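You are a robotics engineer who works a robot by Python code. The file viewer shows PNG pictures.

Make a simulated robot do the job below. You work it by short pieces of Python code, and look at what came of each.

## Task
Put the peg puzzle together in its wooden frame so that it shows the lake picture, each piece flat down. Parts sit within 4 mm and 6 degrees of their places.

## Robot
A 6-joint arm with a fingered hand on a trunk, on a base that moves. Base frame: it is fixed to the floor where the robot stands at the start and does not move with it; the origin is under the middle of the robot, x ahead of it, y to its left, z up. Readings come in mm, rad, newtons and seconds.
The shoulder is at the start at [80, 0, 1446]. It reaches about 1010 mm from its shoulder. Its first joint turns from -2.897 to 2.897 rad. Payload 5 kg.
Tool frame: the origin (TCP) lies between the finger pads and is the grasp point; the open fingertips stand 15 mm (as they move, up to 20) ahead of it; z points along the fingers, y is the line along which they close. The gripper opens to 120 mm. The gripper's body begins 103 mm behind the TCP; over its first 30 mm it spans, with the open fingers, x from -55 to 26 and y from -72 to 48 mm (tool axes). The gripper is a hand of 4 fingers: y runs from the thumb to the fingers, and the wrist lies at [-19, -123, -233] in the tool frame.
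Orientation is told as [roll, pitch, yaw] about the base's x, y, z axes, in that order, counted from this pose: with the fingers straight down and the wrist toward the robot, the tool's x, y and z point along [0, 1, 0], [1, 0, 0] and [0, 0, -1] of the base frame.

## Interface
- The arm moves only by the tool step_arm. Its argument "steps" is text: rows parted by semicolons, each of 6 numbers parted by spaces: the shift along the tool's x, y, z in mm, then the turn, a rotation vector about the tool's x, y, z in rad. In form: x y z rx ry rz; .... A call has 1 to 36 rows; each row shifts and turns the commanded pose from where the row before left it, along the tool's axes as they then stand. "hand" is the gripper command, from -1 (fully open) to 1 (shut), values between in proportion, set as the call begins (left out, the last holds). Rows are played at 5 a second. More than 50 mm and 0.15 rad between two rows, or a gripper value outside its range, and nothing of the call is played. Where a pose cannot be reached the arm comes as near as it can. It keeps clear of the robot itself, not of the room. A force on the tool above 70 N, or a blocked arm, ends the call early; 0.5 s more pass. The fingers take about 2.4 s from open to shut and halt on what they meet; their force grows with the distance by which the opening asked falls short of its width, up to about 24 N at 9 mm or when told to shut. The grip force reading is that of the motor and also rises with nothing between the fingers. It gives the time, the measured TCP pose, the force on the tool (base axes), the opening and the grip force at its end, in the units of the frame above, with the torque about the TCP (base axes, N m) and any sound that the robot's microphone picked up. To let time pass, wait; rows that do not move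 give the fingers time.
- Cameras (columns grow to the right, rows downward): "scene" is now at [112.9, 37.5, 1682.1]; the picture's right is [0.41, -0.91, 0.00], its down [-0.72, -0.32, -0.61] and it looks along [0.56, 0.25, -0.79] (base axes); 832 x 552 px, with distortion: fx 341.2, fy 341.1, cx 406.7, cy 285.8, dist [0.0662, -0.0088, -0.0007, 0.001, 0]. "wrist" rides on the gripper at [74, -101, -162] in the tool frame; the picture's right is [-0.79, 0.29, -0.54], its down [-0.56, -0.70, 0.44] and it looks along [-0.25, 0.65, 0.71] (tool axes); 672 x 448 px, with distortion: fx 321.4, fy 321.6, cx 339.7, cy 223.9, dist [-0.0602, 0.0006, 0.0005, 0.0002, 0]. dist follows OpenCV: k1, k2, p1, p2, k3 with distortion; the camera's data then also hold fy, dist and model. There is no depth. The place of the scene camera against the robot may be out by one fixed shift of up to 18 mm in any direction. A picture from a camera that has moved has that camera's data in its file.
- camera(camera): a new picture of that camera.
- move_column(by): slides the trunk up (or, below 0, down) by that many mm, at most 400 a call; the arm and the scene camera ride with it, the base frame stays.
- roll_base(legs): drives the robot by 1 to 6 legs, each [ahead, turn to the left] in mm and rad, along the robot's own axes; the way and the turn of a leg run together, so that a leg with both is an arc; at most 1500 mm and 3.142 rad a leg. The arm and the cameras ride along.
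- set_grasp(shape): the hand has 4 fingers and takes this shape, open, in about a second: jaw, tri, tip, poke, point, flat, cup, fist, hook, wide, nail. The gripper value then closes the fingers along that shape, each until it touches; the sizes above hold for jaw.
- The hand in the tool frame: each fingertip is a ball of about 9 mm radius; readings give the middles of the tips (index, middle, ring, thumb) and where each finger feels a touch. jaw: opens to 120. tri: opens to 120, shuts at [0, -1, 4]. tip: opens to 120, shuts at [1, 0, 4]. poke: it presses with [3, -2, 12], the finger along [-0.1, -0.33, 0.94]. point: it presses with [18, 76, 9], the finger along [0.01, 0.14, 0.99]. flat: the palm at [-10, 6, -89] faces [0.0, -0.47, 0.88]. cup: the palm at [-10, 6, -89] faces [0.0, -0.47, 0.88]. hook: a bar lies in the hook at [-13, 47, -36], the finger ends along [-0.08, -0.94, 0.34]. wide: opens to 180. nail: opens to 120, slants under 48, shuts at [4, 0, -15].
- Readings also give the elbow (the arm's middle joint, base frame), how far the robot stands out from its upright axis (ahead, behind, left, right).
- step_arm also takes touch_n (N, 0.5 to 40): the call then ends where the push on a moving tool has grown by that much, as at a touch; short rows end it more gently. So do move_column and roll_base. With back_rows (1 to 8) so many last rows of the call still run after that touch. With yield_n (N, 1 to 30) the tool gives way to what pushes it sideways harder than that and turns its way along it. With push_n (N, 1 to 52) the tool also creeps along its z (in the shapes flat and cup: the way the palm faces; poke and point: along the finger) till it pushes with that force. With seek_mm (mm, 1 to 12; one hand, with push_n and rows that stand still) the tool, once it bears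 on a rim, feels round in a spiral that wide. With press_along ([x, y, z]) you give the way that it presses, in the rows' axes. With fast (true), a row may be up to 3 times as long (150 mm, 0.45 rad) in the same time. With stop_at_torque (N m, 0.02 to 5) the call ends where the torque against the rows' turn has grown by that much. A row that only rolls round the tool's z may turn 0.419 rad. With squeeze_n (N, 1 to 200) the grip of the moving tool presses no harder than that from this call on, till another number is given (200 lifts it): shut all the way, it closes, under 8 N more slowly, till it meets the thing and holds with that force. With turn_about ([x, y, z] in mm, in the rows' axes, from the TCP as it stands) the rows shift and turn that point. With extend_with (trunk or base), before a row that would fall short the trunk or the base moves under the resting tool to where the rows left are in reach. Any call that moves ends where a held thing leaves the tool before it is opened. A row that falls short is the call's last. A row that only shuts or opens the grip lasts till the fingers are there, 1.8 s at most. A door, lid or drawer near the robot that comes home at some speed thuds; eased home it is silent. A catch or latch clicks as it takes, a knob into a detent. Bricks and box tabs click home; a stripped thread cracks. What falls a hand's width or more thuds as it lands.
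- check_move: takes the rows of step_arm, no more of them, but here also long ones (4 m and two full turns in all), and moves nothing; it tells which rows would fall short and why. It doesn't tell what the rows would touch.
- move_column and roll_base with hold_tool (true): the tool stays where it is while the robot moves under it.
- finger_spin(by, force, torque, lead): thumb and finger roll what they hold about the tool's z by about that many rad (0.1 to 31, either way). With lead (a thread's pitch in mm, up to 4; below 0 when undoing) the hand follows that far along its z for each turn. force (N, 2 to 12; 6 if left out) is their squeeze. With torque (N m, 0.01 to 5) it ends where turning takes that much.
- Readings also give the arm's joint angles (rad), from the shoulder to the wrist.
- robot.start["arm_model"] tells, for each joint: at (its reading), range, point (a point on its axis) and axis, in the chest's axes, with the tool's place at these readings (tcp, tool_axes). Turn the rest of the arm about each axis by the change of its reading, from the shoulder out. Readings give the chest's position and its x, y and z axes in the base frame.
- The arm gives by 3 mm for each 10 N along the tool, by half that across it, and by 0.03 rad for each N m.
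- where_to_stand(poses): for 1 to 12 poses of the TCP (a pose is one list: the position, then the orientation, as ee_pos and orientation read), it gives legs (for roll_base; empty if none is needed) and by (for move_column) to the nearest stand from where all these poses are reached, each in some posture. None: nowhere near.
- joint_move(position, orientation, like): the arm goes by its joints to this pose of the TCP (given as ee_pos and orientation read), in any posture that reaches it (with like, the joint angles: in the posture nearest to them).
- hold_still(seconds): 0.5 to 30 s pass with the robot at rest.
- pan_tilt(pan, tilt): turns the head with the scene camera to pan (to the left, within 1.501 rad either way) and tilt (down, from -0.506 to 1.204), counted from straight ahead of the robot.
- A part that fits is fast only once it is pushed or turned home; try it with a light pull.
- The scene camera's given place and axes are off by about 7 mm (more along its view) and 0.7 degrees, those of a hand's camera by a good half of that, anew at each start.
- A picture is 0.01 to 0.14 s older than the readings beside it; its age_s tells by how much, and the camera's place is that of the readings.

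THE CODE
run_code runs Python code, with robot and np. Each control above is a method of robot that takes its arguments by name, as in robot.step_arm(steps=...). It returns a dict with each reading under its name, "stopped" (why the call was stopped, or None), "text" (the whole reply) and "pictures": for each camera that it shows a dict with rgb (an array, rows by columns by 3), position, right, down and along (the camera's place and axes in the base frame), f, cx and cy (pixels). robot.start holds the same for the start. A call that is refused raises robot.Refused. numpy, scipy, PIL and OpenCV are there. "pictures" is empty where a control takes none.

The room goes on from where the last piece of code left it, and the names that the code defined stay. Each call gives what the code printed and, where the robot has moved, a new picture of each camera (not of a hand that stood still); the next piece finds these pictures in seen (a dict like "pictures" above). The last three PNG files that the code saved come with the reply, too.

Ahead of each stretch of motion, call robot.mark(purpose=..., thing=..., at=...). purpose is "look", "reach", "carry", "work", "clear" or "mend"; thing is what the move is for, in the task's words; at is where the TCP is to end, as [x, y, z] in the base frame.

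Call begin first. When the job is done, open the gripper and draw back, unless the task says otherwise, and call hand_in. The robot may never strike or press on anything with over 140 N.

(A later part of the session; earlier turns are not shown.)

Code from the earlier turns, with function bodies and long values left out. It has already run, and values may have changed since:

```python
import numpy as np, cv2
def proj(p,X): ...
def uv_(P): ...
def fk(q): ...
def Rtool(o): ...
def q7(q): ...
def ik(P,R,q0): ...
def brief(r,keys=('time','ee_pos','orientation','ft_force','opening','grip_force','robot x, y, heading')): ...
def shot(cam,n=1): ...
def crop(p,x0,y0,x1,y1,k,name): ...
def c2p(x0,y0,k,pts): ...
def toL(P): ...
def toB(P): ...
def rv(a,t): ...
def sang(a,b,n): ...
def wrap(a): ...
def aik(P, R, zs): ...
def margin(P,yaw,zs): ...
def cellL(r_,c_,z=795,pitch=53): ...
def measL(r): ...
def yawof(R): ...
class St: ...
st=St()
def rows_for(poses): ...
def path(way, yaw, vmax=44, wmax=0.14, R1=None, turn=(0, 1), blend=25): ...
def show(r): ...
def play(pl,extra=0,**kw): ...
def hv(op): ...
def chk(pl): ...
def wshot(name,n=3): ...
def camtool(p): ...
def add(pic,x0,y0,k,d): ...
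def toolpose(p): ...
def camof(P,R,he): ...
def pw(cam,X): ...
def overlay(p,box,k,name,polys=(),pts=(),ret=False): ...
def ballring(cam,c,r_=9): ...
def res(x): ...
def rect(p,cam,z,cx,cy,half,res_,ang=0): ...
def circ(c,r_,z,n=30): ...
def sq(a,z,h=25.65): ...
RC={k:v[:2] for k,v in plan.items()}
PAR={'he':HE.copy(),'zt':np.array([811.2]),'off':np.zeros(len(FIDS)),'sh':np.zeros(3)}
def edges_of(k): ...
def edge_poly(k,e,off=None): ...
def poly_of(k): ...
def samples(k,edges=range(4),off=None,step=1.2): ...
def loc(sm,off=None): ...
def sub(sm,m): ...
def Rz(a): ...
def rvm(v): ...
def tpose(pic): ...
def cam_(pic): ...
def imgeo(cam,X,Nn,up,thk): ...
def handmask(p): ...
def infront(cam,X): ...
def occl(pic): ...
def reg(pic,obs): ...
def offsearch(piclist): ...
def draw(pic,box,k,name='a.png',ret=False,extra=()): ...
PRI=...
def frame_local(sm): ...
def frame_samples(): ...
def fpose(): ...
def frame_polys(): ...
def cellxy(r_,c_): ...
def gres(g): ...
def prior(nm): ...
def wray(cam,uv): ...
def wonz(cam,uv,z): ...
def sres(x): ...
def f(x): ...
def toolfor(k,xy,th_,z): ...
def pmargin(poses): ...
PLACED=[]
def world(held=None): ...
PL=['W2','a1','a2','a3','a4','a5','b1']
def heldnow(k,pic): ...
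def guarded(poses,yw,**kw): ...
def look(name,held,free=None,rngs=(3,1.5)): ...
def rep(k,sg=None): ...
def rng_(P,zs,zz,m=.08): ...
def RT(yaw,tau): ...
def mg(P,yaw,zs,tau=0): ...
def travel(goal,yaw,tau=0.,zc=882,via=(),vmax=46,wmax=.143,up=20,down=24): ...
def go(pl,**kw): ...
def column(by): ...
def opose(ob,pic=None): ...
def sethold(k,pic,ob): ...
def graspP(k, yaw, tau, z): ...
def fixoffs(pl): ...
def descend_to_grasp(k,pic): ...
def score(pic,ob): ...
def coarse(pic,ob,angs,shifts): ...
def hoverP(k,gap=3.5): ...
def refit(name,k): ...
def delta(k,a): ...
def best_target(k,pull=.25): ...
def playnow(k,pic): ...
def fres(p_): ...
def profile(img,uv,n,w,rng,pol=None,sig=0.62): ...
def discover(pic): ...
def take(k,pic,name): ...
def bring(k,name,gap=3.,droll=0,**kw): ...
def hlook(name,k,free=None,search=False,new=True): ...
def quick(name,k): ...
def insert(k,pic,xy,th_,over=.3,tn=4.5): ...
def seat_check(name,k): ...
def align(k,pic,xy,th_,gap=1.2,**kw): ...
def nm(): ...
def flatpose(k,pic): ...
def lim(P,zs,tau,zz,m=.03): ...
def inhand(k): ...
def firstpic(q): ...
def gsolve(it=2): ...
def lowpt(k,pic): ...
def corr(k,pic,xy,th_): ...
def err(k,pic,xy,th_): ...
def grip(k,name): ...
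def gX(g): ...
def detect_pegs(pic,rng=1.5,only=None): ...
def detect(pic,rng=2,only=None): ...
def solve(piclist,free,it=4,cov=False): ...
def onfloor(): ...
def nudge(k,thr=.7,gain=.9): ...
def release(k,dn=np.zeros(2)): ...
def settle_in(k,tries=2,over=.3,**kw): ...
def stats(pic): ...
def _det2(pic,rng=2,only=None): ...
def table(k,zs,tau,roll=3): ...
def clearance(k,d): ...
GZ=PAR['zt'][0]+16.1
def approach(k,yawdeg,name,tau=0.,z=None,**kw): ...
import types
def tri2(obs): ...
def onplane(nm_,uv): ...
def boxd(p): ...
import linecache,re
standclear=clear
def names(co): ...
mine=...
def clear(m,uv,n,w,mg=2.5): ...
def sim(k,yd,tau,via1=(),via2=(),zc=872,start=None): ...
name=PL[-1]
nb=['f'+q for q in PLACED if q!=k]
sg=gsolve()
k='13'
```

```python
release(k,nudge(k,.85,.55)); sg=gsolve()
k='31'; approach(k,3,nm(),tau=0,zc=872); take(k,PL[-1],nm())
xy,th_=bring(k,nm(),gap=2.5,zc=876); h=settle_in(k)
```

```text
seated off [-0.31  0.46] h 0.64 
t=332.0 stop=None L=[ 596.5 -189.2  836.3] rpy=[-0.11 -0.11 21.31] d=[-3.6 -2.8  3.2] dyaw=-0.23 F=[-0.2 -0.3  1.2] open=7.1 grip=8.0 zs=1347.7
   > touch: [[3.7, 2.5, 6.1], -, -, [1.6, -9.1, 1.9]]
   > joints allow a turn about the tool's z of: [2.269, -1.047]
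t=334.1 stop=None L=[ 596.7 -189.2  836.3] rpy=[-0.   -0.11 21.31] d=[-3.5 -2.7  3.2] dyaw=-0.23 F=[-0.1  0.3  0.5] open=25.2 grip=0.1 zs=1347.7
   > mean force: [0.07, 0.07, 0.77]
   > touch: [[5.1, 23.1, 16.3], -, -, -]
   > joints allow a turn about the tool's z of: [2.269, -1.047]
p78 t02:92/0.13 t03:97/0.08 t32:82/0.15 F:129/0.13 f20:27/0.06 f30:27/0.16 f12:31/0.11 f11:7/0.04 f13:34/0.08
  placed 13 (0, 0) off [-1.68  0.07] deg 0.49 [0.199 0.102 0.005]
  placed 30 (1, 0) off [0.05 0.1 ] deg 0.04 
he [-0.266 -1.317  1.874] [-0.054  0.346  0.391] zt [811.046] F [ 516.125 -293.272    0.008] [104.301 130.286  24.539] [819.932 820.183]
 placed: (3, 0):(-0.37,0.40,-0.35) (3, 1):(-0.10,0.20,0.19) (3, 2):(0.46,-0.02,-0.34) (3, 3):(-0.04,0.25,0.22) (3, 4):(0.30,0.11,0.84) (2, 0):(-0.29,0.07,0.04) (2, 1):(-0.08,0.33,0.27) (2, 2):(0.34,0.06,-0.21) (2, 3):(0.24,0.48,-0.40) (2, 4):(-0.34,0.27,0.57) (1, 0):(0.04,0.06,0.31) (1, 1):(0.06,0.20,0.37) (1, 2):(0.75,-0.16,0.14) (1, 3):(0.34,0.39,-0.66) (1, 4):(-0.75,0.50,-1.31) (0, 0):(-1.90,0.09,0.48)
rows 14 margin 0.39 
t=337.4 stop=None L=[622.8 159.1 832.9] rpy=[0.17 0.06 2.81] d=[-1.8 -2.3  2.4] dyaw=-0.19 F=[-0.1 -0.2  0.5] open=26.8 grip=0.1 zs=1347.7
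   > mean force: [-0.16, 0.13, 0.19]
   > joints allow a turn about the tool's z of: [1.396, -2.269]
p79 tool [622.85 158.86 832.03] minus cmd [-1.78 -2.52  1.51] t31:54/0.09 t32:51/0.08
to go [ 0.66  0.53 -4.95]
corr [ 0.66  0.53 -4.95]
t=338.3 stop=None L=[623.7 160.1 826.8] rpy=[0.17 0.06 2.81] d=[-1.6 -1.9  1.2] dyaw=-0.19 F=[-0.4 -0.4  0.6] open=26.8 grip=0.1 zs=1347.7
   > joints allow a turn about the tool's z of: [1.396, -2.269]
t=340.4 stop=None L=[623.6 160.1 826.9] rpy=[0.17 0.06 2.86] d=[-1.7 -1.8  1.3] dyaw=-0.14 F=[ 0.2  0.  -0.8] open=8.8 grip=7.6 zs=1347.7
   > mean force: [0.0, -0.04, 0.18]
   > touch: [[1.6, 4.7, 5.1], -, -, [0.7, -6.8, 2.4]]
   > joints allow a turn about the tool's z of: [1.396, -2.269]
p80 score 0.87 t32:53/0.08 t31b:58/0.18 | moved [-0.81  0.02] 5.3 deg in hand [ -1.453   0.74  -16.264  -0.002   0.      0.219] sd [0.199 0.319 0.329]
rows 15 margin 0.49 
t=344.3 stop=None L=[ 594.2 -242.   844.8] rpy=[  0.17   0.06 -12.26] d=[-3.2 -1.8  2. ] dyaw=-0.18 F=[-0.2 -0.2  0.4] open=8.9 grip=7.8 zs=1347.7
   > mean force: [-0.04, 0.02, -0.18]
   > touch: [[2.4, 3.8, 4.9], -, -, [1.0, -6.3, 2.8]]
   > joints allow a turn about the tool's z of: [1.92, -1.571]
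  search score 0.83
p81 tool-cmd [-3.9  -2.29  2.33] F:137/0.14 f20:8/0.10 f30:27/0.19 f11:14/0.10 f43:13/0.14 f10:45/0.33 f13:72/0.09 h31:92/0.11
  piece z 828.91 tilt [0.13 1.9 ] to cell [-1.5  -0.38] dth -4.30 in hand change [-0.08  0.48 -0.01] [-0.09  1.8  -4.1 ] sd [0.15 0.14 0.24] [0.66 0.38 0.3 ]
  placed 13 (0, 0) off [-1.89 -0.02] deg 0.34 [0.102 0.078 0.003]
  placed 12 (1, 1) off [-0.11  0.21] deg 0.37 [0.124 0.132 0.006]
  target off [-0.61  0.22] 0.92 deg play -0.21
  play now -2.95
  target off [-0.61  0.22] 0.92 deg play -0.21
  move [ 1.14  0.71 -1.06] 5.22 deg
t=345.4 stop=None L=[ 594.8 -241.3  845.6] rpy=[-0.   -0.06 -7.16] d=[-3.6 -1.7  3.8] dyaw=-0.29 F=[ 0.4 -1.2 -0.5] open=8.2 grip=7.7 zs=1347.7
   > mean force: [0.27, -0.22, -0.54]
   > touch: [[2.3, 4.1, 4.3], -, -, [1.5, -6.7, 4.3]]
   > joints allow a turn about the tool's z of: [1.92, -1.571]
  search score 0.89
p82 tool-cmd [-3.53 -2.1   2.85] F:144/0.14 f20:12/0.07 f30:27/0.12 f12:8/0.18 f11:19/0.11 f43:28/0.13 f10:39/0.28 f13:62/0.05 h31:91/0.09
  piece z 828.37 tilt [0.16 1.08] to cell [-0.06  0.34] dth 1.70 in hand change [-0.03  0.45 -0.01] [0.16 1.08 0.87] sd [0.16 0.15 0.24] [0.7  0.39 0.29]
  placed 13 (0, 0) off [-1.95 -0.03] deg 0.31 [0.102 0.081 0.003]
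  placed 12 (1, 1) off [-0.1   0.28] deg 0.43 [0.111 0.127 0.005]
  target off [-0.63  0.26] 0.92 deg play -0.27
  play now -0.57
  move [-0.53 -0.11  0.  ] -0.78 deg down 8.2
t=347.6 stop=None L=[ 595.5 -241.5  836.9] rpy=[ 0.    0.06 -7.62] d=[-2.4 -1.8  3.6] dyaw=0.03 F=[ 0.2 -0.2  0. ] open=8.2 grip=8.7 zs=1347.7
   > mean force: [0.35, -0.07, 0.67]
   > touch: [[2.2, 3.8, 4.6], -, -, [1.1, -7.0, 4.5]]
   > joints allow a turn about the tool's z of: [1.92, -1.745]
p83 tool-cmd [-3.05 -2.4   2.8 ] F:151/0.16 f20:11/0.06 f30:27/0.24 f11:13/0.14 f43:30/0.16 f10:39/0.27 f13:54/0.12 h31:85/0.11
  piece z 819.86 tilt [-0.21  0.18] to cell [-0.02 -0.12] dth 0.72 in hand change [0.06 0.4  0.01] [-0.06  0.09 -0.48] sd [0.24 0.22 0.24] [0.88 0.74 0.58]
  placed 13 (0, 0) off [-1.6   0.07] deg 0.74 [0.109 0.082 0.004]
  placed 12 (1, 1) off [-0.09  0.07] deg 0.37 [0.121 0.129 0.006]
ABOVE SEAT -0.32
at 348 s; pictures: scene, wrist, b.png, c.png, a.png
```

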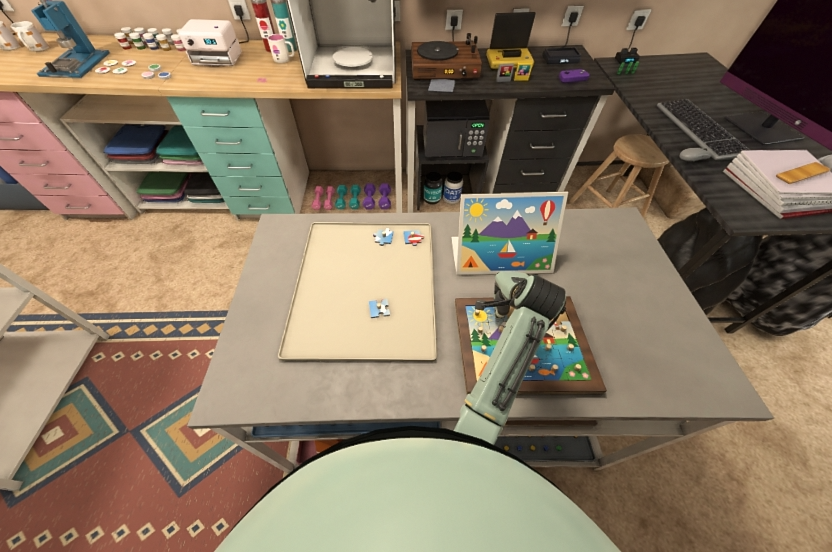

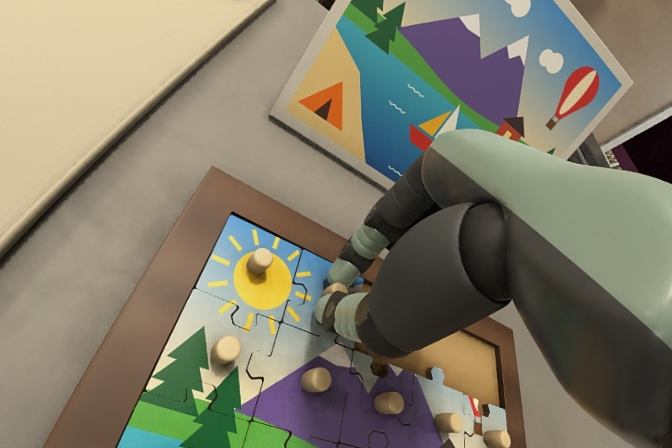

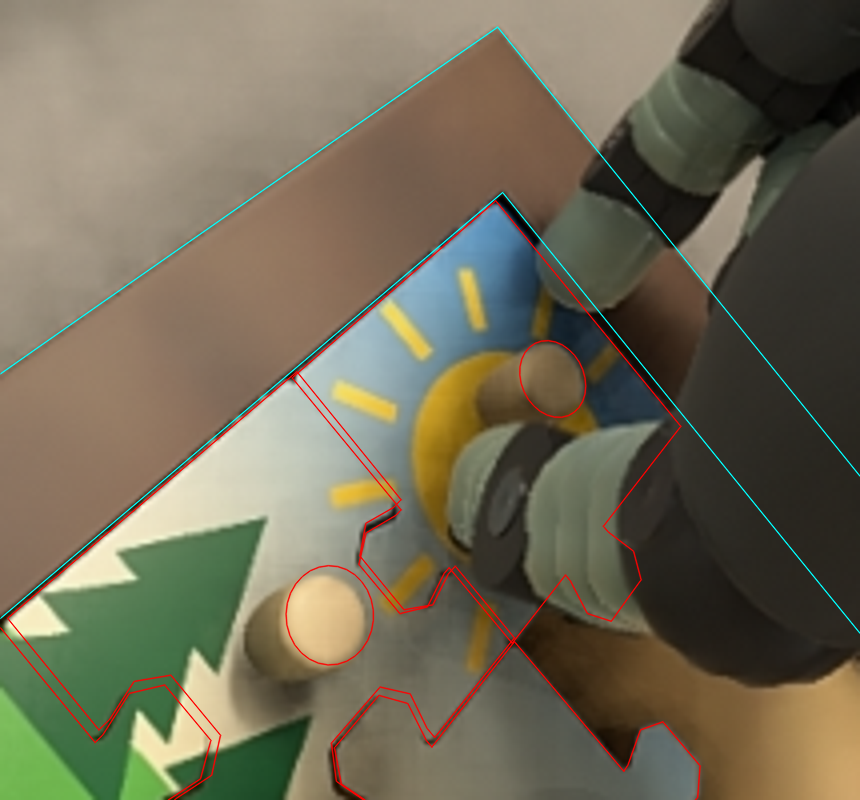

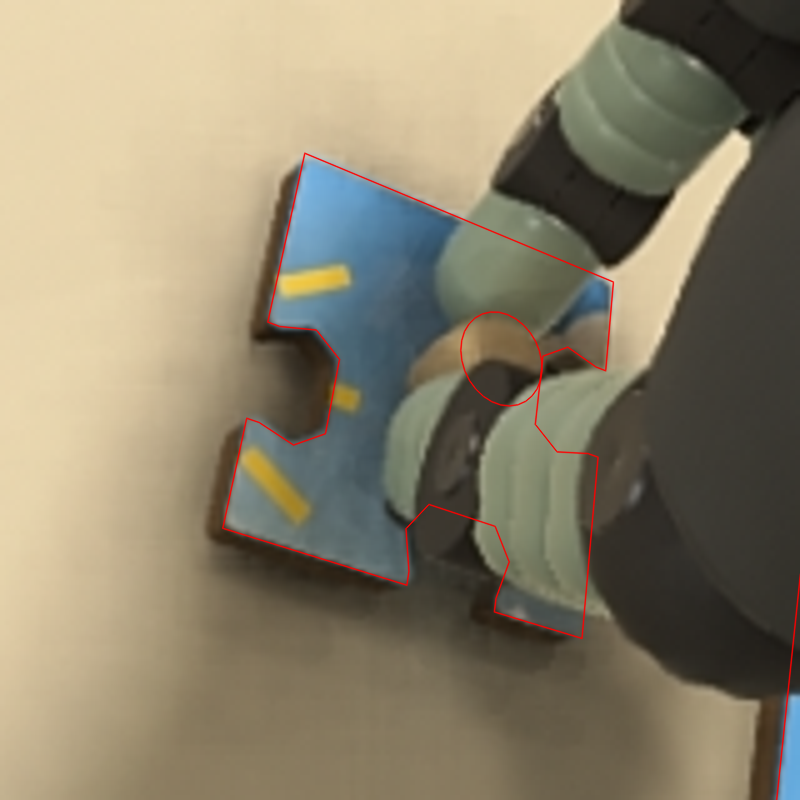

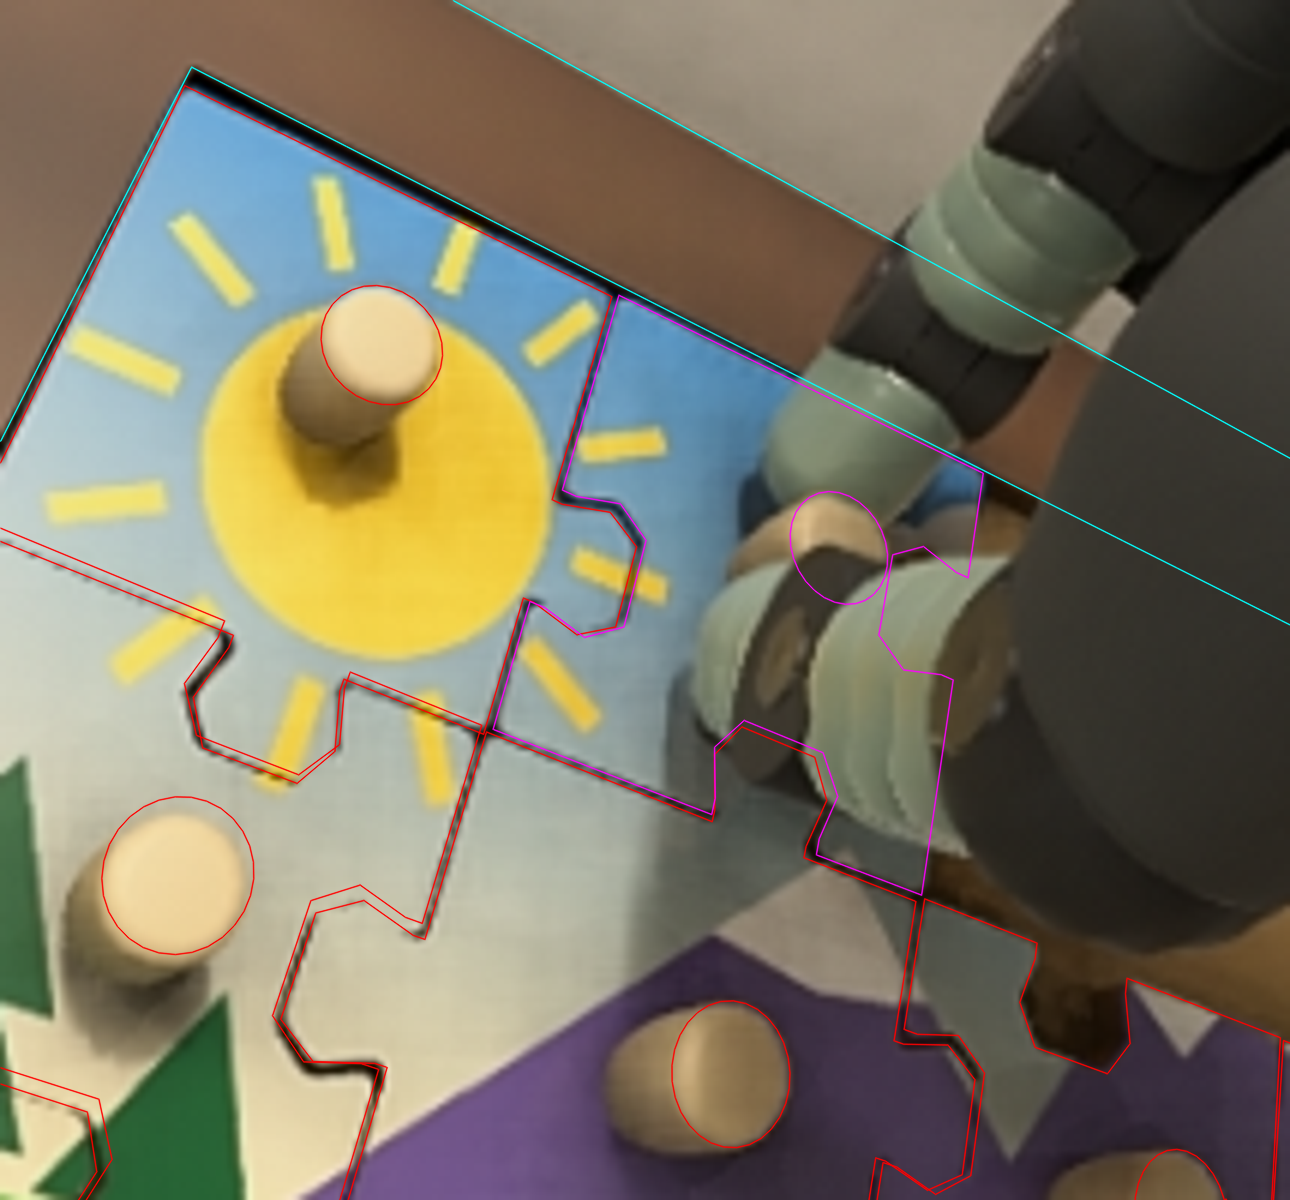

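```python
for o in ['f30','f20']: PAR[o][0]-= (1.2 if o=='f30' else .5); PRI[o]=(PAR[o].copy(),np.array([.8,.5,.015]))
for rng in (2.5,1.5): detect(PL[-1],rng);sg=solve([PL[-1]],['c'+PL[-1],'h'+k]+['f'+q for q in PLACED],it=3)
print(stats(PL[-1]));rep('30');rep('20');rep('13');rep('12');rep('11')
release(k); sg=gsolve()
k='02'; approach(k,-60,nm(),tau=22,zc=868,via=[(640,-20,872)]); take(k,PL[-1],nm())
```

```text
F:151/0.14 f20:11/0.08 f30:27/0.07 f11:13/0.16 f43:30/0.14 f10:39/0.20 f13:54/0.13 h31:85/0.11
  placed 30 (1, 0) off [-1.28 -0.07] deg 0.41 
  placed 20 (2, 0) off [-0.79  0.02] deg 0.17 
  placed 13 (0, 0) off [-1.6   0.04] deg 0.74 
  placed 12 (1, 1) off [-0.08  0.06] deg 0.37 
  placed 11 (1, 2) off [ 0.74 -0.06] deg 0.13 
t=349.4 stop=None L=[ 595.5 -241.5  836.8] rpy=[ 0.    0.06 -7.62] d=[-2.4 -1.8  3.5] dyaw=0.03 F=[-1.3  0.1 -0.1] open=24.4 grip=0.1 zs=1347.7
   > mean force: [0.08, 0.12, 0.09]
   > joints allow a turn about the tool's z of: [1.92, -1.745]
p84 F:150/0.12 f20:11/0.04 f30:27/0.09 f11:7/0.18 f43:30/0.14 f10:39/0.14 f13:54/0.09 f31:12/0.11
  placed 31 (0, 1) off [-0.12 -0.03] deg 0.85 [0.172 0.32  0.01 ]
  placed 13 (0, 0) off [-1.5   0.04] deg 0.86 
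  placed 12 (1, 1) off [-0.1  -0.03] deg 0.37 
he [-0.275 -1.331  1.889] [-0.055  0.346  0.394] zt [811.021] F [ 516.125 -293.263    0.008] [104.302 130.285  24.543] [819.901 820.152]
 placed: (3, 0):(-0.37,0.40,-0.34) (3, 1):(-0.11,0.20,0.19) (3, 2):(0.45,-0.01,-0.34) (3, 3):(-0.04,0.25,0.22) (3, 4):(0.30,0.11,0.85) (2, 0):(-0.32,0.06,0.03) (2, 1):(-0.08,0.33,0.27) (2, 2):(0.34,0.06,-0.21) (2, 3):(0.25,0.48,-0.40) (2, 4):(-0.34,0.25,0.57) (1, 0):(-1.18,-0.04,0.34) (1, 1):(-0.09,-0.09,0.37) (1, 2):(0.74,-0.06,0.09) (1, 3):(0.38,0.36,-0.76) (1, 4):(-0.55,0.21,0.16) (0, 0):(-1.43,0.06,0.94) (0, 1):(-0.06,-0.11,1.07)
rows 16 margin 0.16 
t=353.3 stop=None L=[886.8  61.8 832.3] rpy=[ 22.12   0.06 -60.11] d=[-3.  -2.2  2.3] dyaw=-0.11 F=[-0.1  0.  -0.2] open=24.4 grip=0.0 zs=1347.7
   > mean force: [-0.29, 0.08, 0.17]
   > joints allow a turn about the tool's z of: [0.175, -1.745]
p85 tool [886.68  61.44 831.79] minus cmd [-3.09 -2.5   1.83] t02:58/0.09
to go [ 1.93  0.58 -5.14]
corr [ 1.93  0.58 -5.14]
t=354.3 stop=None L=[889.6  61.4 827.5] rpy=[ 22.12   0.06 -60.11] d=[-2.1 -3.1  2.7] dyaw=-0.11 F=[ 0.7 -0.7 -0.9] open=24.4 grip=0.1 zs=1347.7
   > joints allow a turn about the tool's z of: [0.175, -1.745]
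t=356.2 stop=None L=[889.5  61.4 827.5] rpy=[ 22.12   0.06 -60.11] d=[-2.2 -3.1  2.7] dyaw=-0.11 F=[-0.9 -1.1 -0.1] open=6.9 grip=7.8 zs=1347.7
   > mean force: [0.05, 0.03, 0.01]
   > touch: [[2.6, 3.7, 5.1], -, -, [-0.6, -6.9, 4.5]]
   > joints allow a turn about the tool's z of: [0.175, -1.745]
p86 score 0.84 t02b:64/0.19 | moved [ 0.57 -1.98] 2.7 deg in hand [ -1.007   1.701 -15.381  -0.002  -0.001  -0.636] sd [0.549 0.549 0.411]
at 356 s; pictures: scene, wrist, b.png, c.png
```

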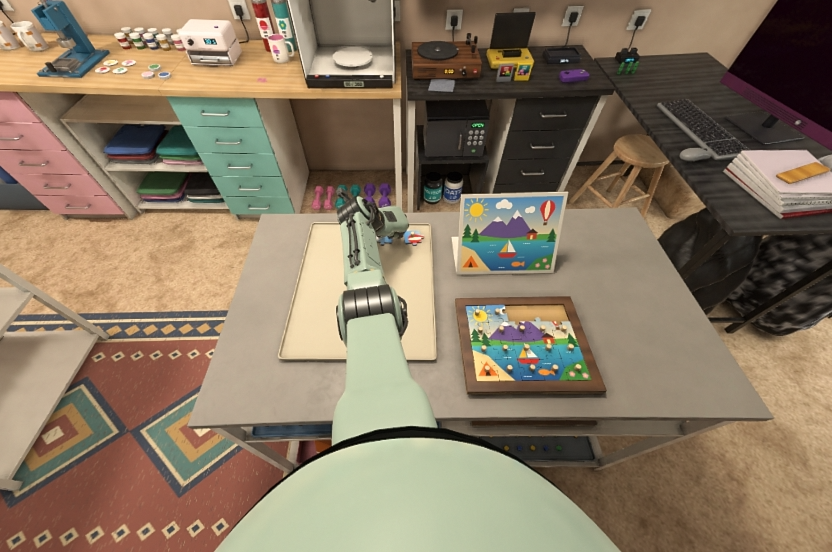

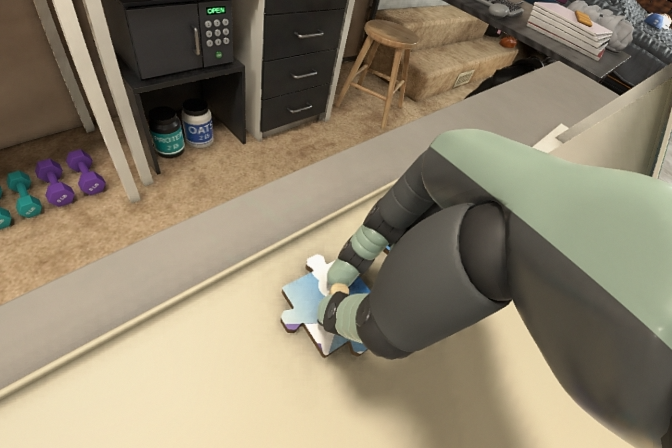

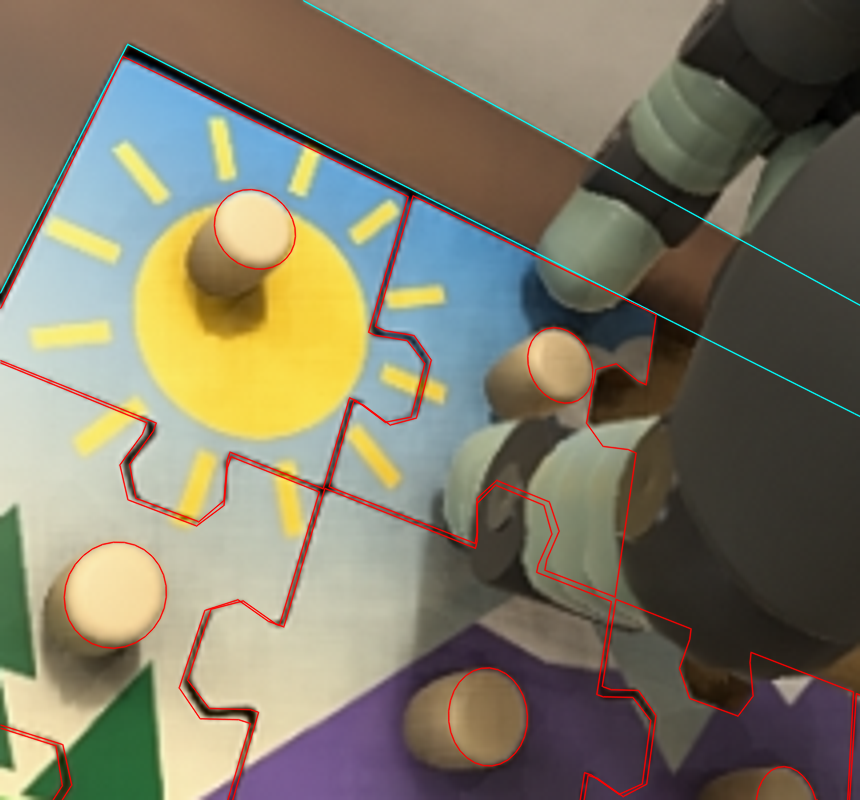

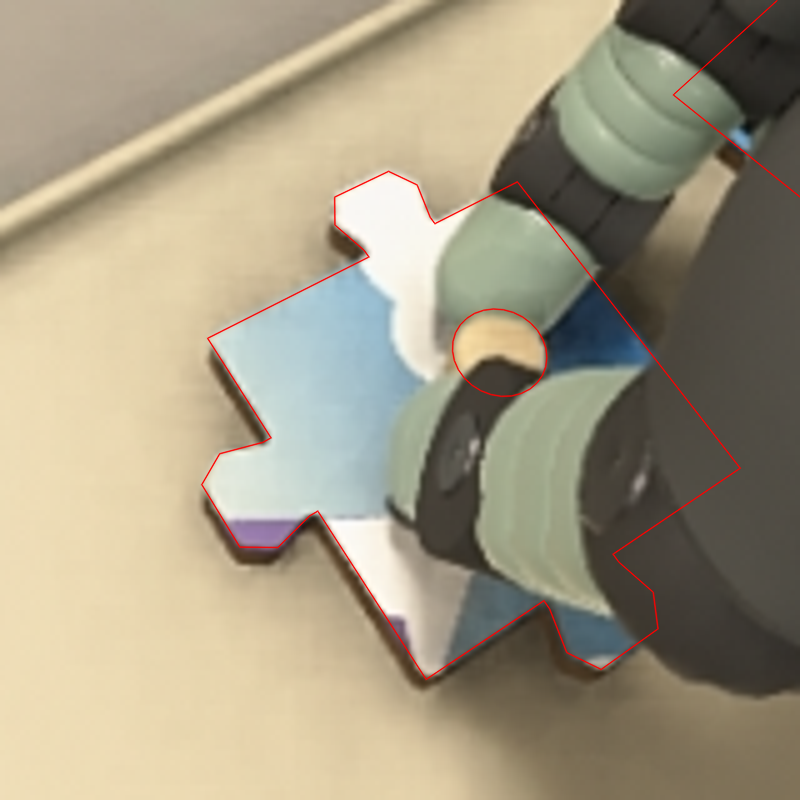

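```python
xy,th_=bring(k,nm(),gap=2.5,zc=870,via=[(620,0,874)]); h=settle_in(k)
```

```text
rows 18 margin 0.17 
t=360.7 stop=None L=[ 595.6 -294.2  846.4] rpy=[21.94  0.   36.55] d=[-2.8 -2.3  4.5] dyaw=-0.37 F=[ 0.9 -0.2  0.2] open=5.9 grip=3.7 zs=1347.7
   > mean force: [-0.01, 0.14, -0.04]
   > touch: [[0.9, 4.0, 4.8], -, -, [0.6, -7.3, 3.9]]
   > joints allow a turn about the tool's z of: [2.967, -0.175]
  search score 0.67
p87 tool-cmd [-3.73 -2.59  3.25] F:149/0.08 f21:21/0.08 f20:27/0.14 f30:27/0.09 f11:5/0.16 f43:32/0.13 f13:54/0.11 f31:30/0.07 h02:87/0.15
  piece z 829.73 tilt [-1.6   0.42] to cell [-1.95 -1.94] dth -7.35 in hand change [-0.95 -0.2  -0.07] [-0.65  1.42 -6.96] sd [0.15 0.09 0.24] [0.66 0.54 0.24]
  placed 31 (0, 1) off [-0.1  -0.18] deg 1.03 [0.106 0.146 0.005]
  placed 11 (1, 2) off [ 0.72 -0.1 ] deg 0.05 [0.123 0.132 0.005]
  target off [ 0.39 -0.18] 0.05 deg play 0.10
  play now -5.44
  target off [ 0.39 -0.18] 0.05 deg play 0.10
  move [ 2.34  2.17 -2.03] 7.40 deg
t=361.8 stop=None L=[ 596.8 -292.2  843.9] rpy=[21.89 -0.11 43.89] d=[-3.9 -2.4  4. ] dyaw=-0.43 F=[ 0.1 -0.1 -0.3] open=5.6 grip=3.9 zs=1347.7
   > mean force: [0.17, -0.13, -0.49]
   > touch: [[1.2, 4.2, 4.8], -, -, [-0.5, -7.1, 3.8]]
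   > joints allow a turn about the tool's z of: [2.967, 0.0]
  search score 0.62
p88 tool-cmd [-3.73 -1.92  2.78] F:141/0.10 f21:27/0.14 f20:27/0.13 f30:27/0.14 f43:31/0.10 f13:54/0.09 f31:21/0.11 h02:85/0.28
  piece z 827.22 tilt [-0.38 -0.59] to cell [0.36 0.67] dth -0.87 in hand change [-0.95 -0.1  -0.09] [-0.47 -0.05 -0.99] sd [0.17 0.11 0.24] [0.77 0.57 0.3 ]
  placed 31 (0, 1) off [-0.17 -0.04] deg 1.11 [0.12  0.156 0.006]
  placed 11 (1, 2) off [0.77 0.02] deg 0.09 [0.143 0.138 0.006]
  target off [ 0.41 -0.07] 0.05 deg play 0.10
  play now -1.05
  move [ 0.02 -0.68  0.  ] 0.93 deg down 7.1
t=364.0 stop=None L=[ 595.8 -292.5  837. ] rpy=[21.89 -0.17 44.86] d=[-4.9 -2.1  4.5] dyaw=-0.38 F=[-1.8 -0.1  0.9] open=8.7 grip=3.4 zs=1347.7
   > mean force: [1.27, -0.01, 1.19]
   > touch: [[0.6, 4.1, 3.9], -, -, [-0.6, -8.0, 5.0]]
   > joints allow a turn about the tool's z of: [2.967, 0.0]
p89 tool-cmd [-3.97 -2.05  3.22] F:141/0.08 f21:27/0.11 f20:27/0.13 f30:27/0.14 f43:32/0.12 f13:54/0.11 f31:22/0.09 h02:78/0.17
  piece z 820.37 tilt [-0.04 -0.22] to cell [0.52 0.09] dth -0.06 in hand change [-0.48 -0.18 -0.01] [ 0.02 -0.04 -0.15] sd [0.19 0.15 0.24] [0.85 0.75 0.37]
  placed 31 (0, 1) off [-0.16 -0.01] deg 1.13 [0.115 0.159 0.006]
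  placed 11 (1, 2) off [0.72 0.02] deg 0.09 [0.145 0.13  0.006]
ABOVE SEAT 0.21
at 364 s; pictures: scene, wrist, a.png
```

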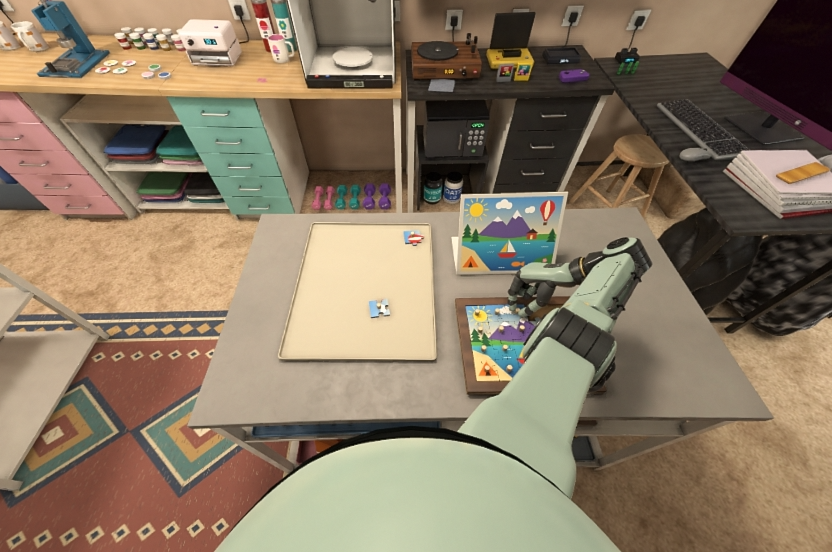

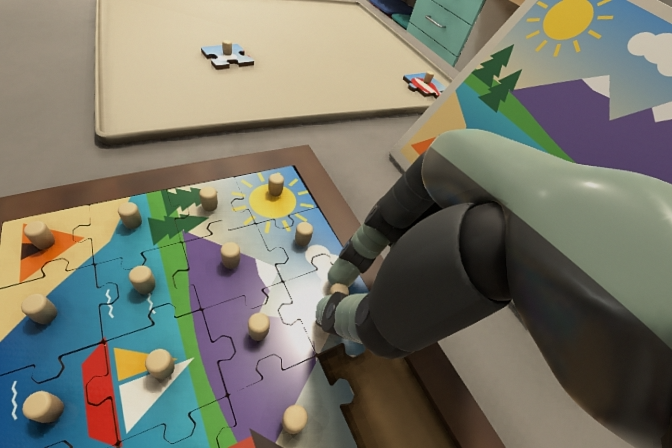

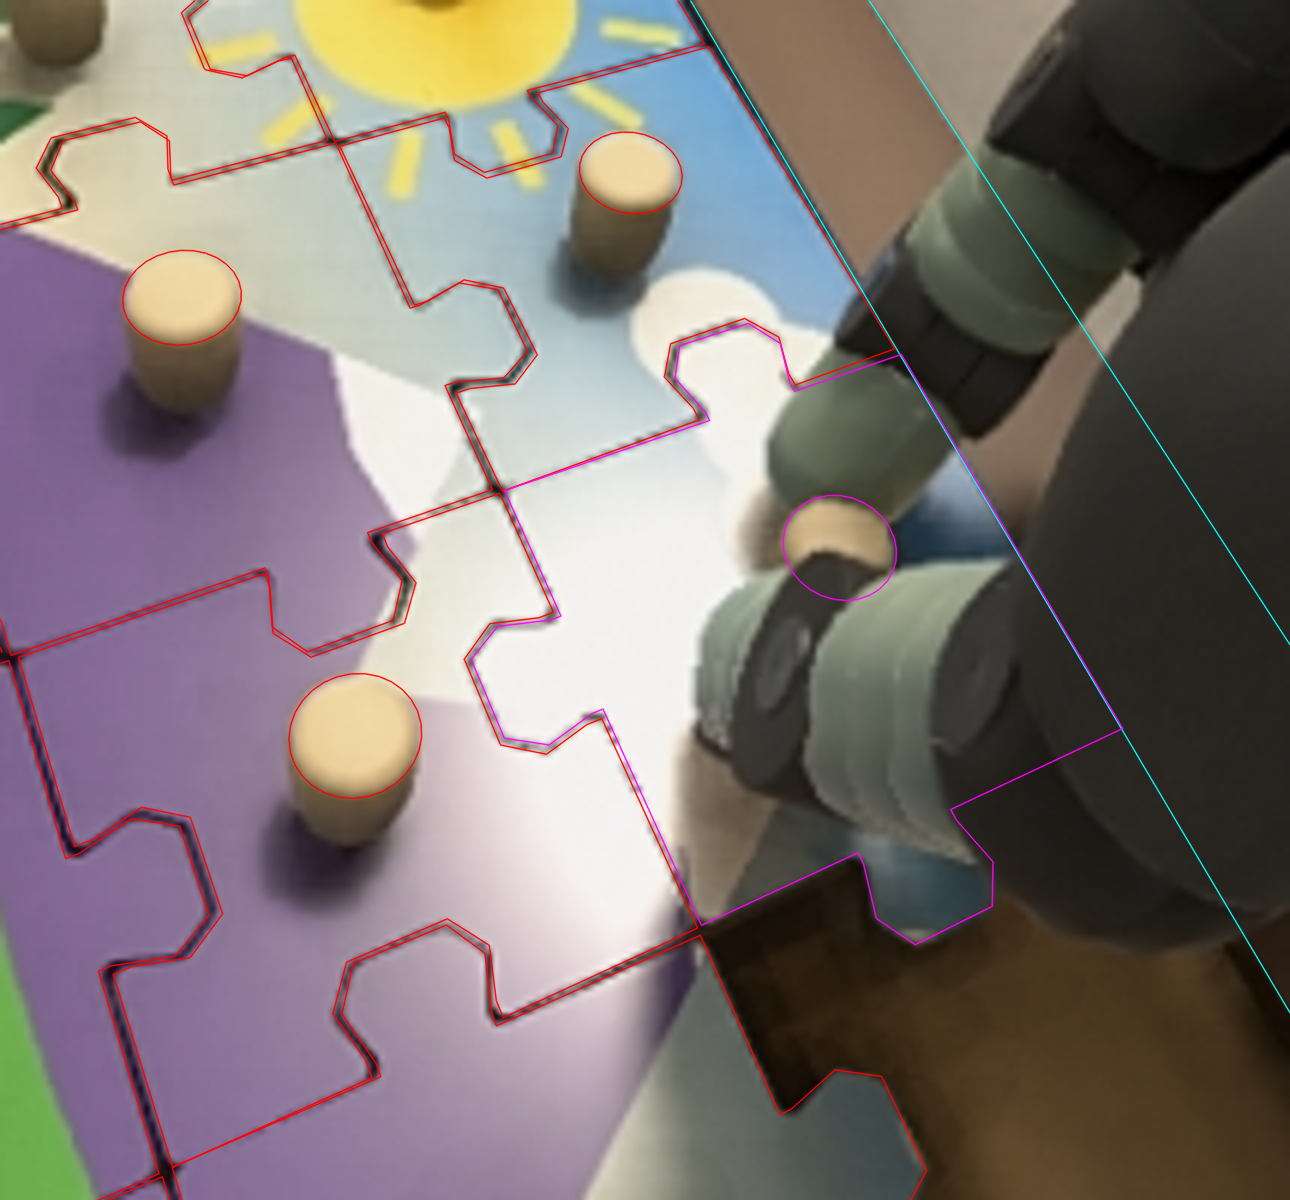

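```python
release(k); sg=gsolve()
sim('32',30,0,zc=870);sim('32',36,0,zc=870)
k='32'; approach(k,30,nm(),tau=0,zc=870); take(k,PL[-1],nm())
xy,th_=bring(k,nm(),gap=2.5,zc=876,via=[(570,-130,876)]); h=settle_in(k)
```

```text
t=365.9 stop=None L=[ 596.1 -292.9  837.3] rpy=[21.89 -0.06 44.86] d=[-4.6 -2.5  4.8] dyaw=-0.38 F=[ 0.1 -0.3  2.5] open=27.0 grip=0.0 zs=1347.7
   > mean force: [0.15, -0.23, 1.98]
   > touch: [-, -, -, [-7.7, -28.2, 15.0]]
   > joints allow a turn about the tool's z of: [2.967, 0.0]
p90 F:142/0.08 f21:27/0.10 f20:27/0.11 f30:27/0.12 f43:32/0.14 f13:54/0.09 f31:22/0.16
  placed 02 (0, 2) off [0.66 0.2 ] deg -0.06 [0.319 0.292 0.012]
  placed 31 (0, 1) off [-0.35 -0.03] deg 1.09 
  placed 11 (1, 2) off [ 0.62 -0.16] deg 0.09 
he [-0.269 -1.287  1.893] [-0.049  0.346  0.394] zt [811.005] F [ 516.138 -293.292    0.008] [104.31  130.305  24.546] [819.893 820.148]
 placed: (3, 0):(-0.38,0.42,-0.34) (3, 1):(-0.11,0.19,0.19) (3, 2):(0.46,-0.03,-0.33) (3, 3):(-0.04,0.22,0.23) (3, 4):(0.31,0.06,0.86) (2, 0):(-0.34,0.07,0.06) (2, 1):(-0.04,0.30,0.28) (2, 2):(0.45,0.04,-0.21) (2, 3):(0.26,0.45,-0.40) (2, 4):(-0.34,0.22,0.56) (1, 0):(-1.15,-0.02,0.35) (1, 1):(-0.18,-0.22,0.37) (1, 2):(0.33,-0.51,0.10) (1, 3):(0.25,0.18,-0.75) (1, 4):(-0.62,0.18,0.20) (0, 0):(-1.50,0.21,1.12) (0, 1):(-0.47,-0.06,0.83) (0, 2):(0.76,0.23,-0.06)
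32 [620.2  70.1   1.7] yaw 30 -> -69 tau 0 | rows 14 17 clear [ 31. 244. 188.] [ 56. 146. 248.] margin 0.10 0.45
32 [620.2  70.1   1.7] yaw 36 -> -63 tau 0 | rows 14 17 clear [ 31. 244. 188.] [ 58. 157. 258.] margin 0.10 0.46
rows 14 margin 0.10 
t=369.6 stop=None L=[620.   70.6 833.8] rpy=[ 0.06 -0.06 29.91] d=[-2.7 -1.5  3.3] dyaw=-0.09 F=[ 0.  -0.2  0.2] open=25.0 grip=0.0 zs=1347.7
   > mean force: [-0.38, -0.03, 0.27]
   > joints allow a turn about the tool's z of: [1.92, -1.396]
p91 tool [620.42  70.53 833.16] minus cmd [-2.31 -1.6   2.63] t32:56/0.09
to go [ 1.1  -0.42 -5.99]
corr [ 1.1  -0.42 -5.99]
t=370.3 stop=None L=[621.8  69.7 827.6] rpy=[ 0.06 -0.06 29.91] d=[-2.  -2.   3.1] dyaw=-0.09 F=[-0.1 -0.3  0.1] open=25.0 grip=0.0 zs=1347.7
   > joints allow a turn about the tool's z of: [2.094, -1.396]
t=372.2 stop=None L=[621.3  70.1 828.6] rpy=[ 0.06 -0.17 29.91] d=[-2.5 -1.7  4.1] dyaw=-0.09 F=[ 0.1 -0.   0.5] open=7.6 grip=7.5 zs=1347.7
   > mean force: [0.17, 0.16, 0.32]
   > touch: [[2.2, 5.7, 4.7], -, -, [0.8, -6.5, 3.9]]
   > joints allow a turn about the tool's z of: [2.094, -1.396]
p92 score 0.88 t32b:62/0.08 | moved [0.92 1.29] 0.9 deg in hand [  0.323   1.416 -16.678  -0.002   0.003   1.222] sd [0.549 0.549 0.417]
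rows 17 margin 0.45 
t=376.4 stop=None L=[ 591.7 -345.   845.8] rpy=[ -0.06   0.06 -69.51] d=[-3.8 -1.5  2.6] dyaw=0.01 F=[ 0.1 -0.3 -0.7] open=6.6 grip=8.2 zs=1347.7
   > mean force: [0.28, 0.19, -0.28]
   > touch: [[2.1, 6.1, 4.6], -, -, [2.0, -6.2, 4.1]]
   > joints allow a turn about the tool's z of: [1.745, -2.618]
  search score 0.84
p93 tool-cmd [-4.62 -1.94  2.13] F:153/0.09 f41:45/0.14 f23:5/0.07 f31:27/0.05 f02:49/0.77 h32:93/0.05
  piece z 828.69 tilt [0.72 0.4 ] to cell [-1.78 -0.17] dth -0.55 in hand change [-0.19  0.59  0.02] [ 0.15  0.59 -0.54] sd [0.17 0.1  0.23] [0.61 0.42 0.25]
  placed 02 (0, 2) off [-0.18 -0.48] deg -0.17 [0.09  0.132 0.004]
  placed 43 (1, 3) off [0.25 0.18] deg -0.75 [0.2   0.2   0.006]
  target off [ 0.05 -0.3 ] -0.05 deg play 0.03
  play now -1.59
  target off [ 0.05 -0.3 ] -0.05 deg play 0.03
  move [ 1.87 -0.2  -1.37] 0.50 deg
t=377.3 stop=None L=[ 594.8 -345.9  844. ] rpy=[ -0.06  -0.06 -69.51] d=[-2.6 -2.2  2.1] dyaw=-0.49 F=[ 0.5 -0.3  0.2] open=6.6 grip=8.2 zs=1347.7
   > mean force: [-0.06, 0.46, -0.09]
   > touch: [[1.8, 6.0, 5.0], -, -, [1.7, -6.3, 3.8]]
   > joints allow a turn about the tool's z of: [1.745, -2.618]
  search score 0.85
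p94 tool-cmd [-4.36 -1.86  2.42] F:139/0.07 f41:43/0.12 f23:6/0.06 f31:27/0.12 f02:36/0.76 h32:93/0.06
  piece z 827.59 tilt [0.61 0.55] to cell [ 0.25 -0.33] dth -0.66 in hand change [-0.19  0.49 -0.01] [-0.03  0.6  -0.13] sd [0.17 0.11 0.23] [0.61 0.41 0.26]
  placed 02 (0, 2) off [-0.13 -0.24] deg -0.06 [0.095 0.151 0.005]
  placed 43 (1, 3) off [0.25 0.18] deg -0.75 [0.2   0.2   0.006]
  target off [ 0.12 -0.2 ] -0.02 deg play 0.07
  play now -0.17
  move [-0.1   0.07  0.  ] 0.64 deg down 7.4
t=379.2 stop=stopped in row 7: the force on the tool changed by as much as was asked; the commanded pose now lies on the row's line, as far along as the tool got L=[ 593.2 -346.4  841.6] rpy=[ -0.17   0.06 -68.71] d=[-4.1 -2.9  6.2] dyaw=-0.33 F=[ 0.3 -0.3  1.2] open=6.6 grip=7.4 zs=1347.7
   > touch: [[1.8, 6.4, 5.1], -, -, [2.3, -4.7, 3.9]]
   > joints allow a turn about the tool's z of: [1.745, -2.618]
   > stopped in row 7: the force on the tool changed by as much as was asked; the commanded pose now lies on the row's line, as far along as the tool got
  search score 0.82
p95 tool-cmd [-4.26 -2.24  5.48] F:135/0.07 f41:43/0.17 f23:9/0.06 f31:27/0.12 f02:27/0.61 h32:94/0.19
  piece z 824.12 tilt [3.23 0.75] to cell [ 0.41 -0.55] dth 0.35 in hand change [-0.16  0.66 -0.05] [0.7  3.02 0.14] sd [0.21 0.15 0.24] [0.86 0.46 0.43]
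  placed 02 (0, 2) off [-0.09 -0.07] deg -0.09 [0.092 0.158 0.005]
  placed 43 (1, 3) off [0.25 0.18] deg -0.75 [0.2   0.2   0.006]
ABOVE SEAT 3.97
at 379 s; pictures: scene, wrist, b.png, c.png, a.png
```

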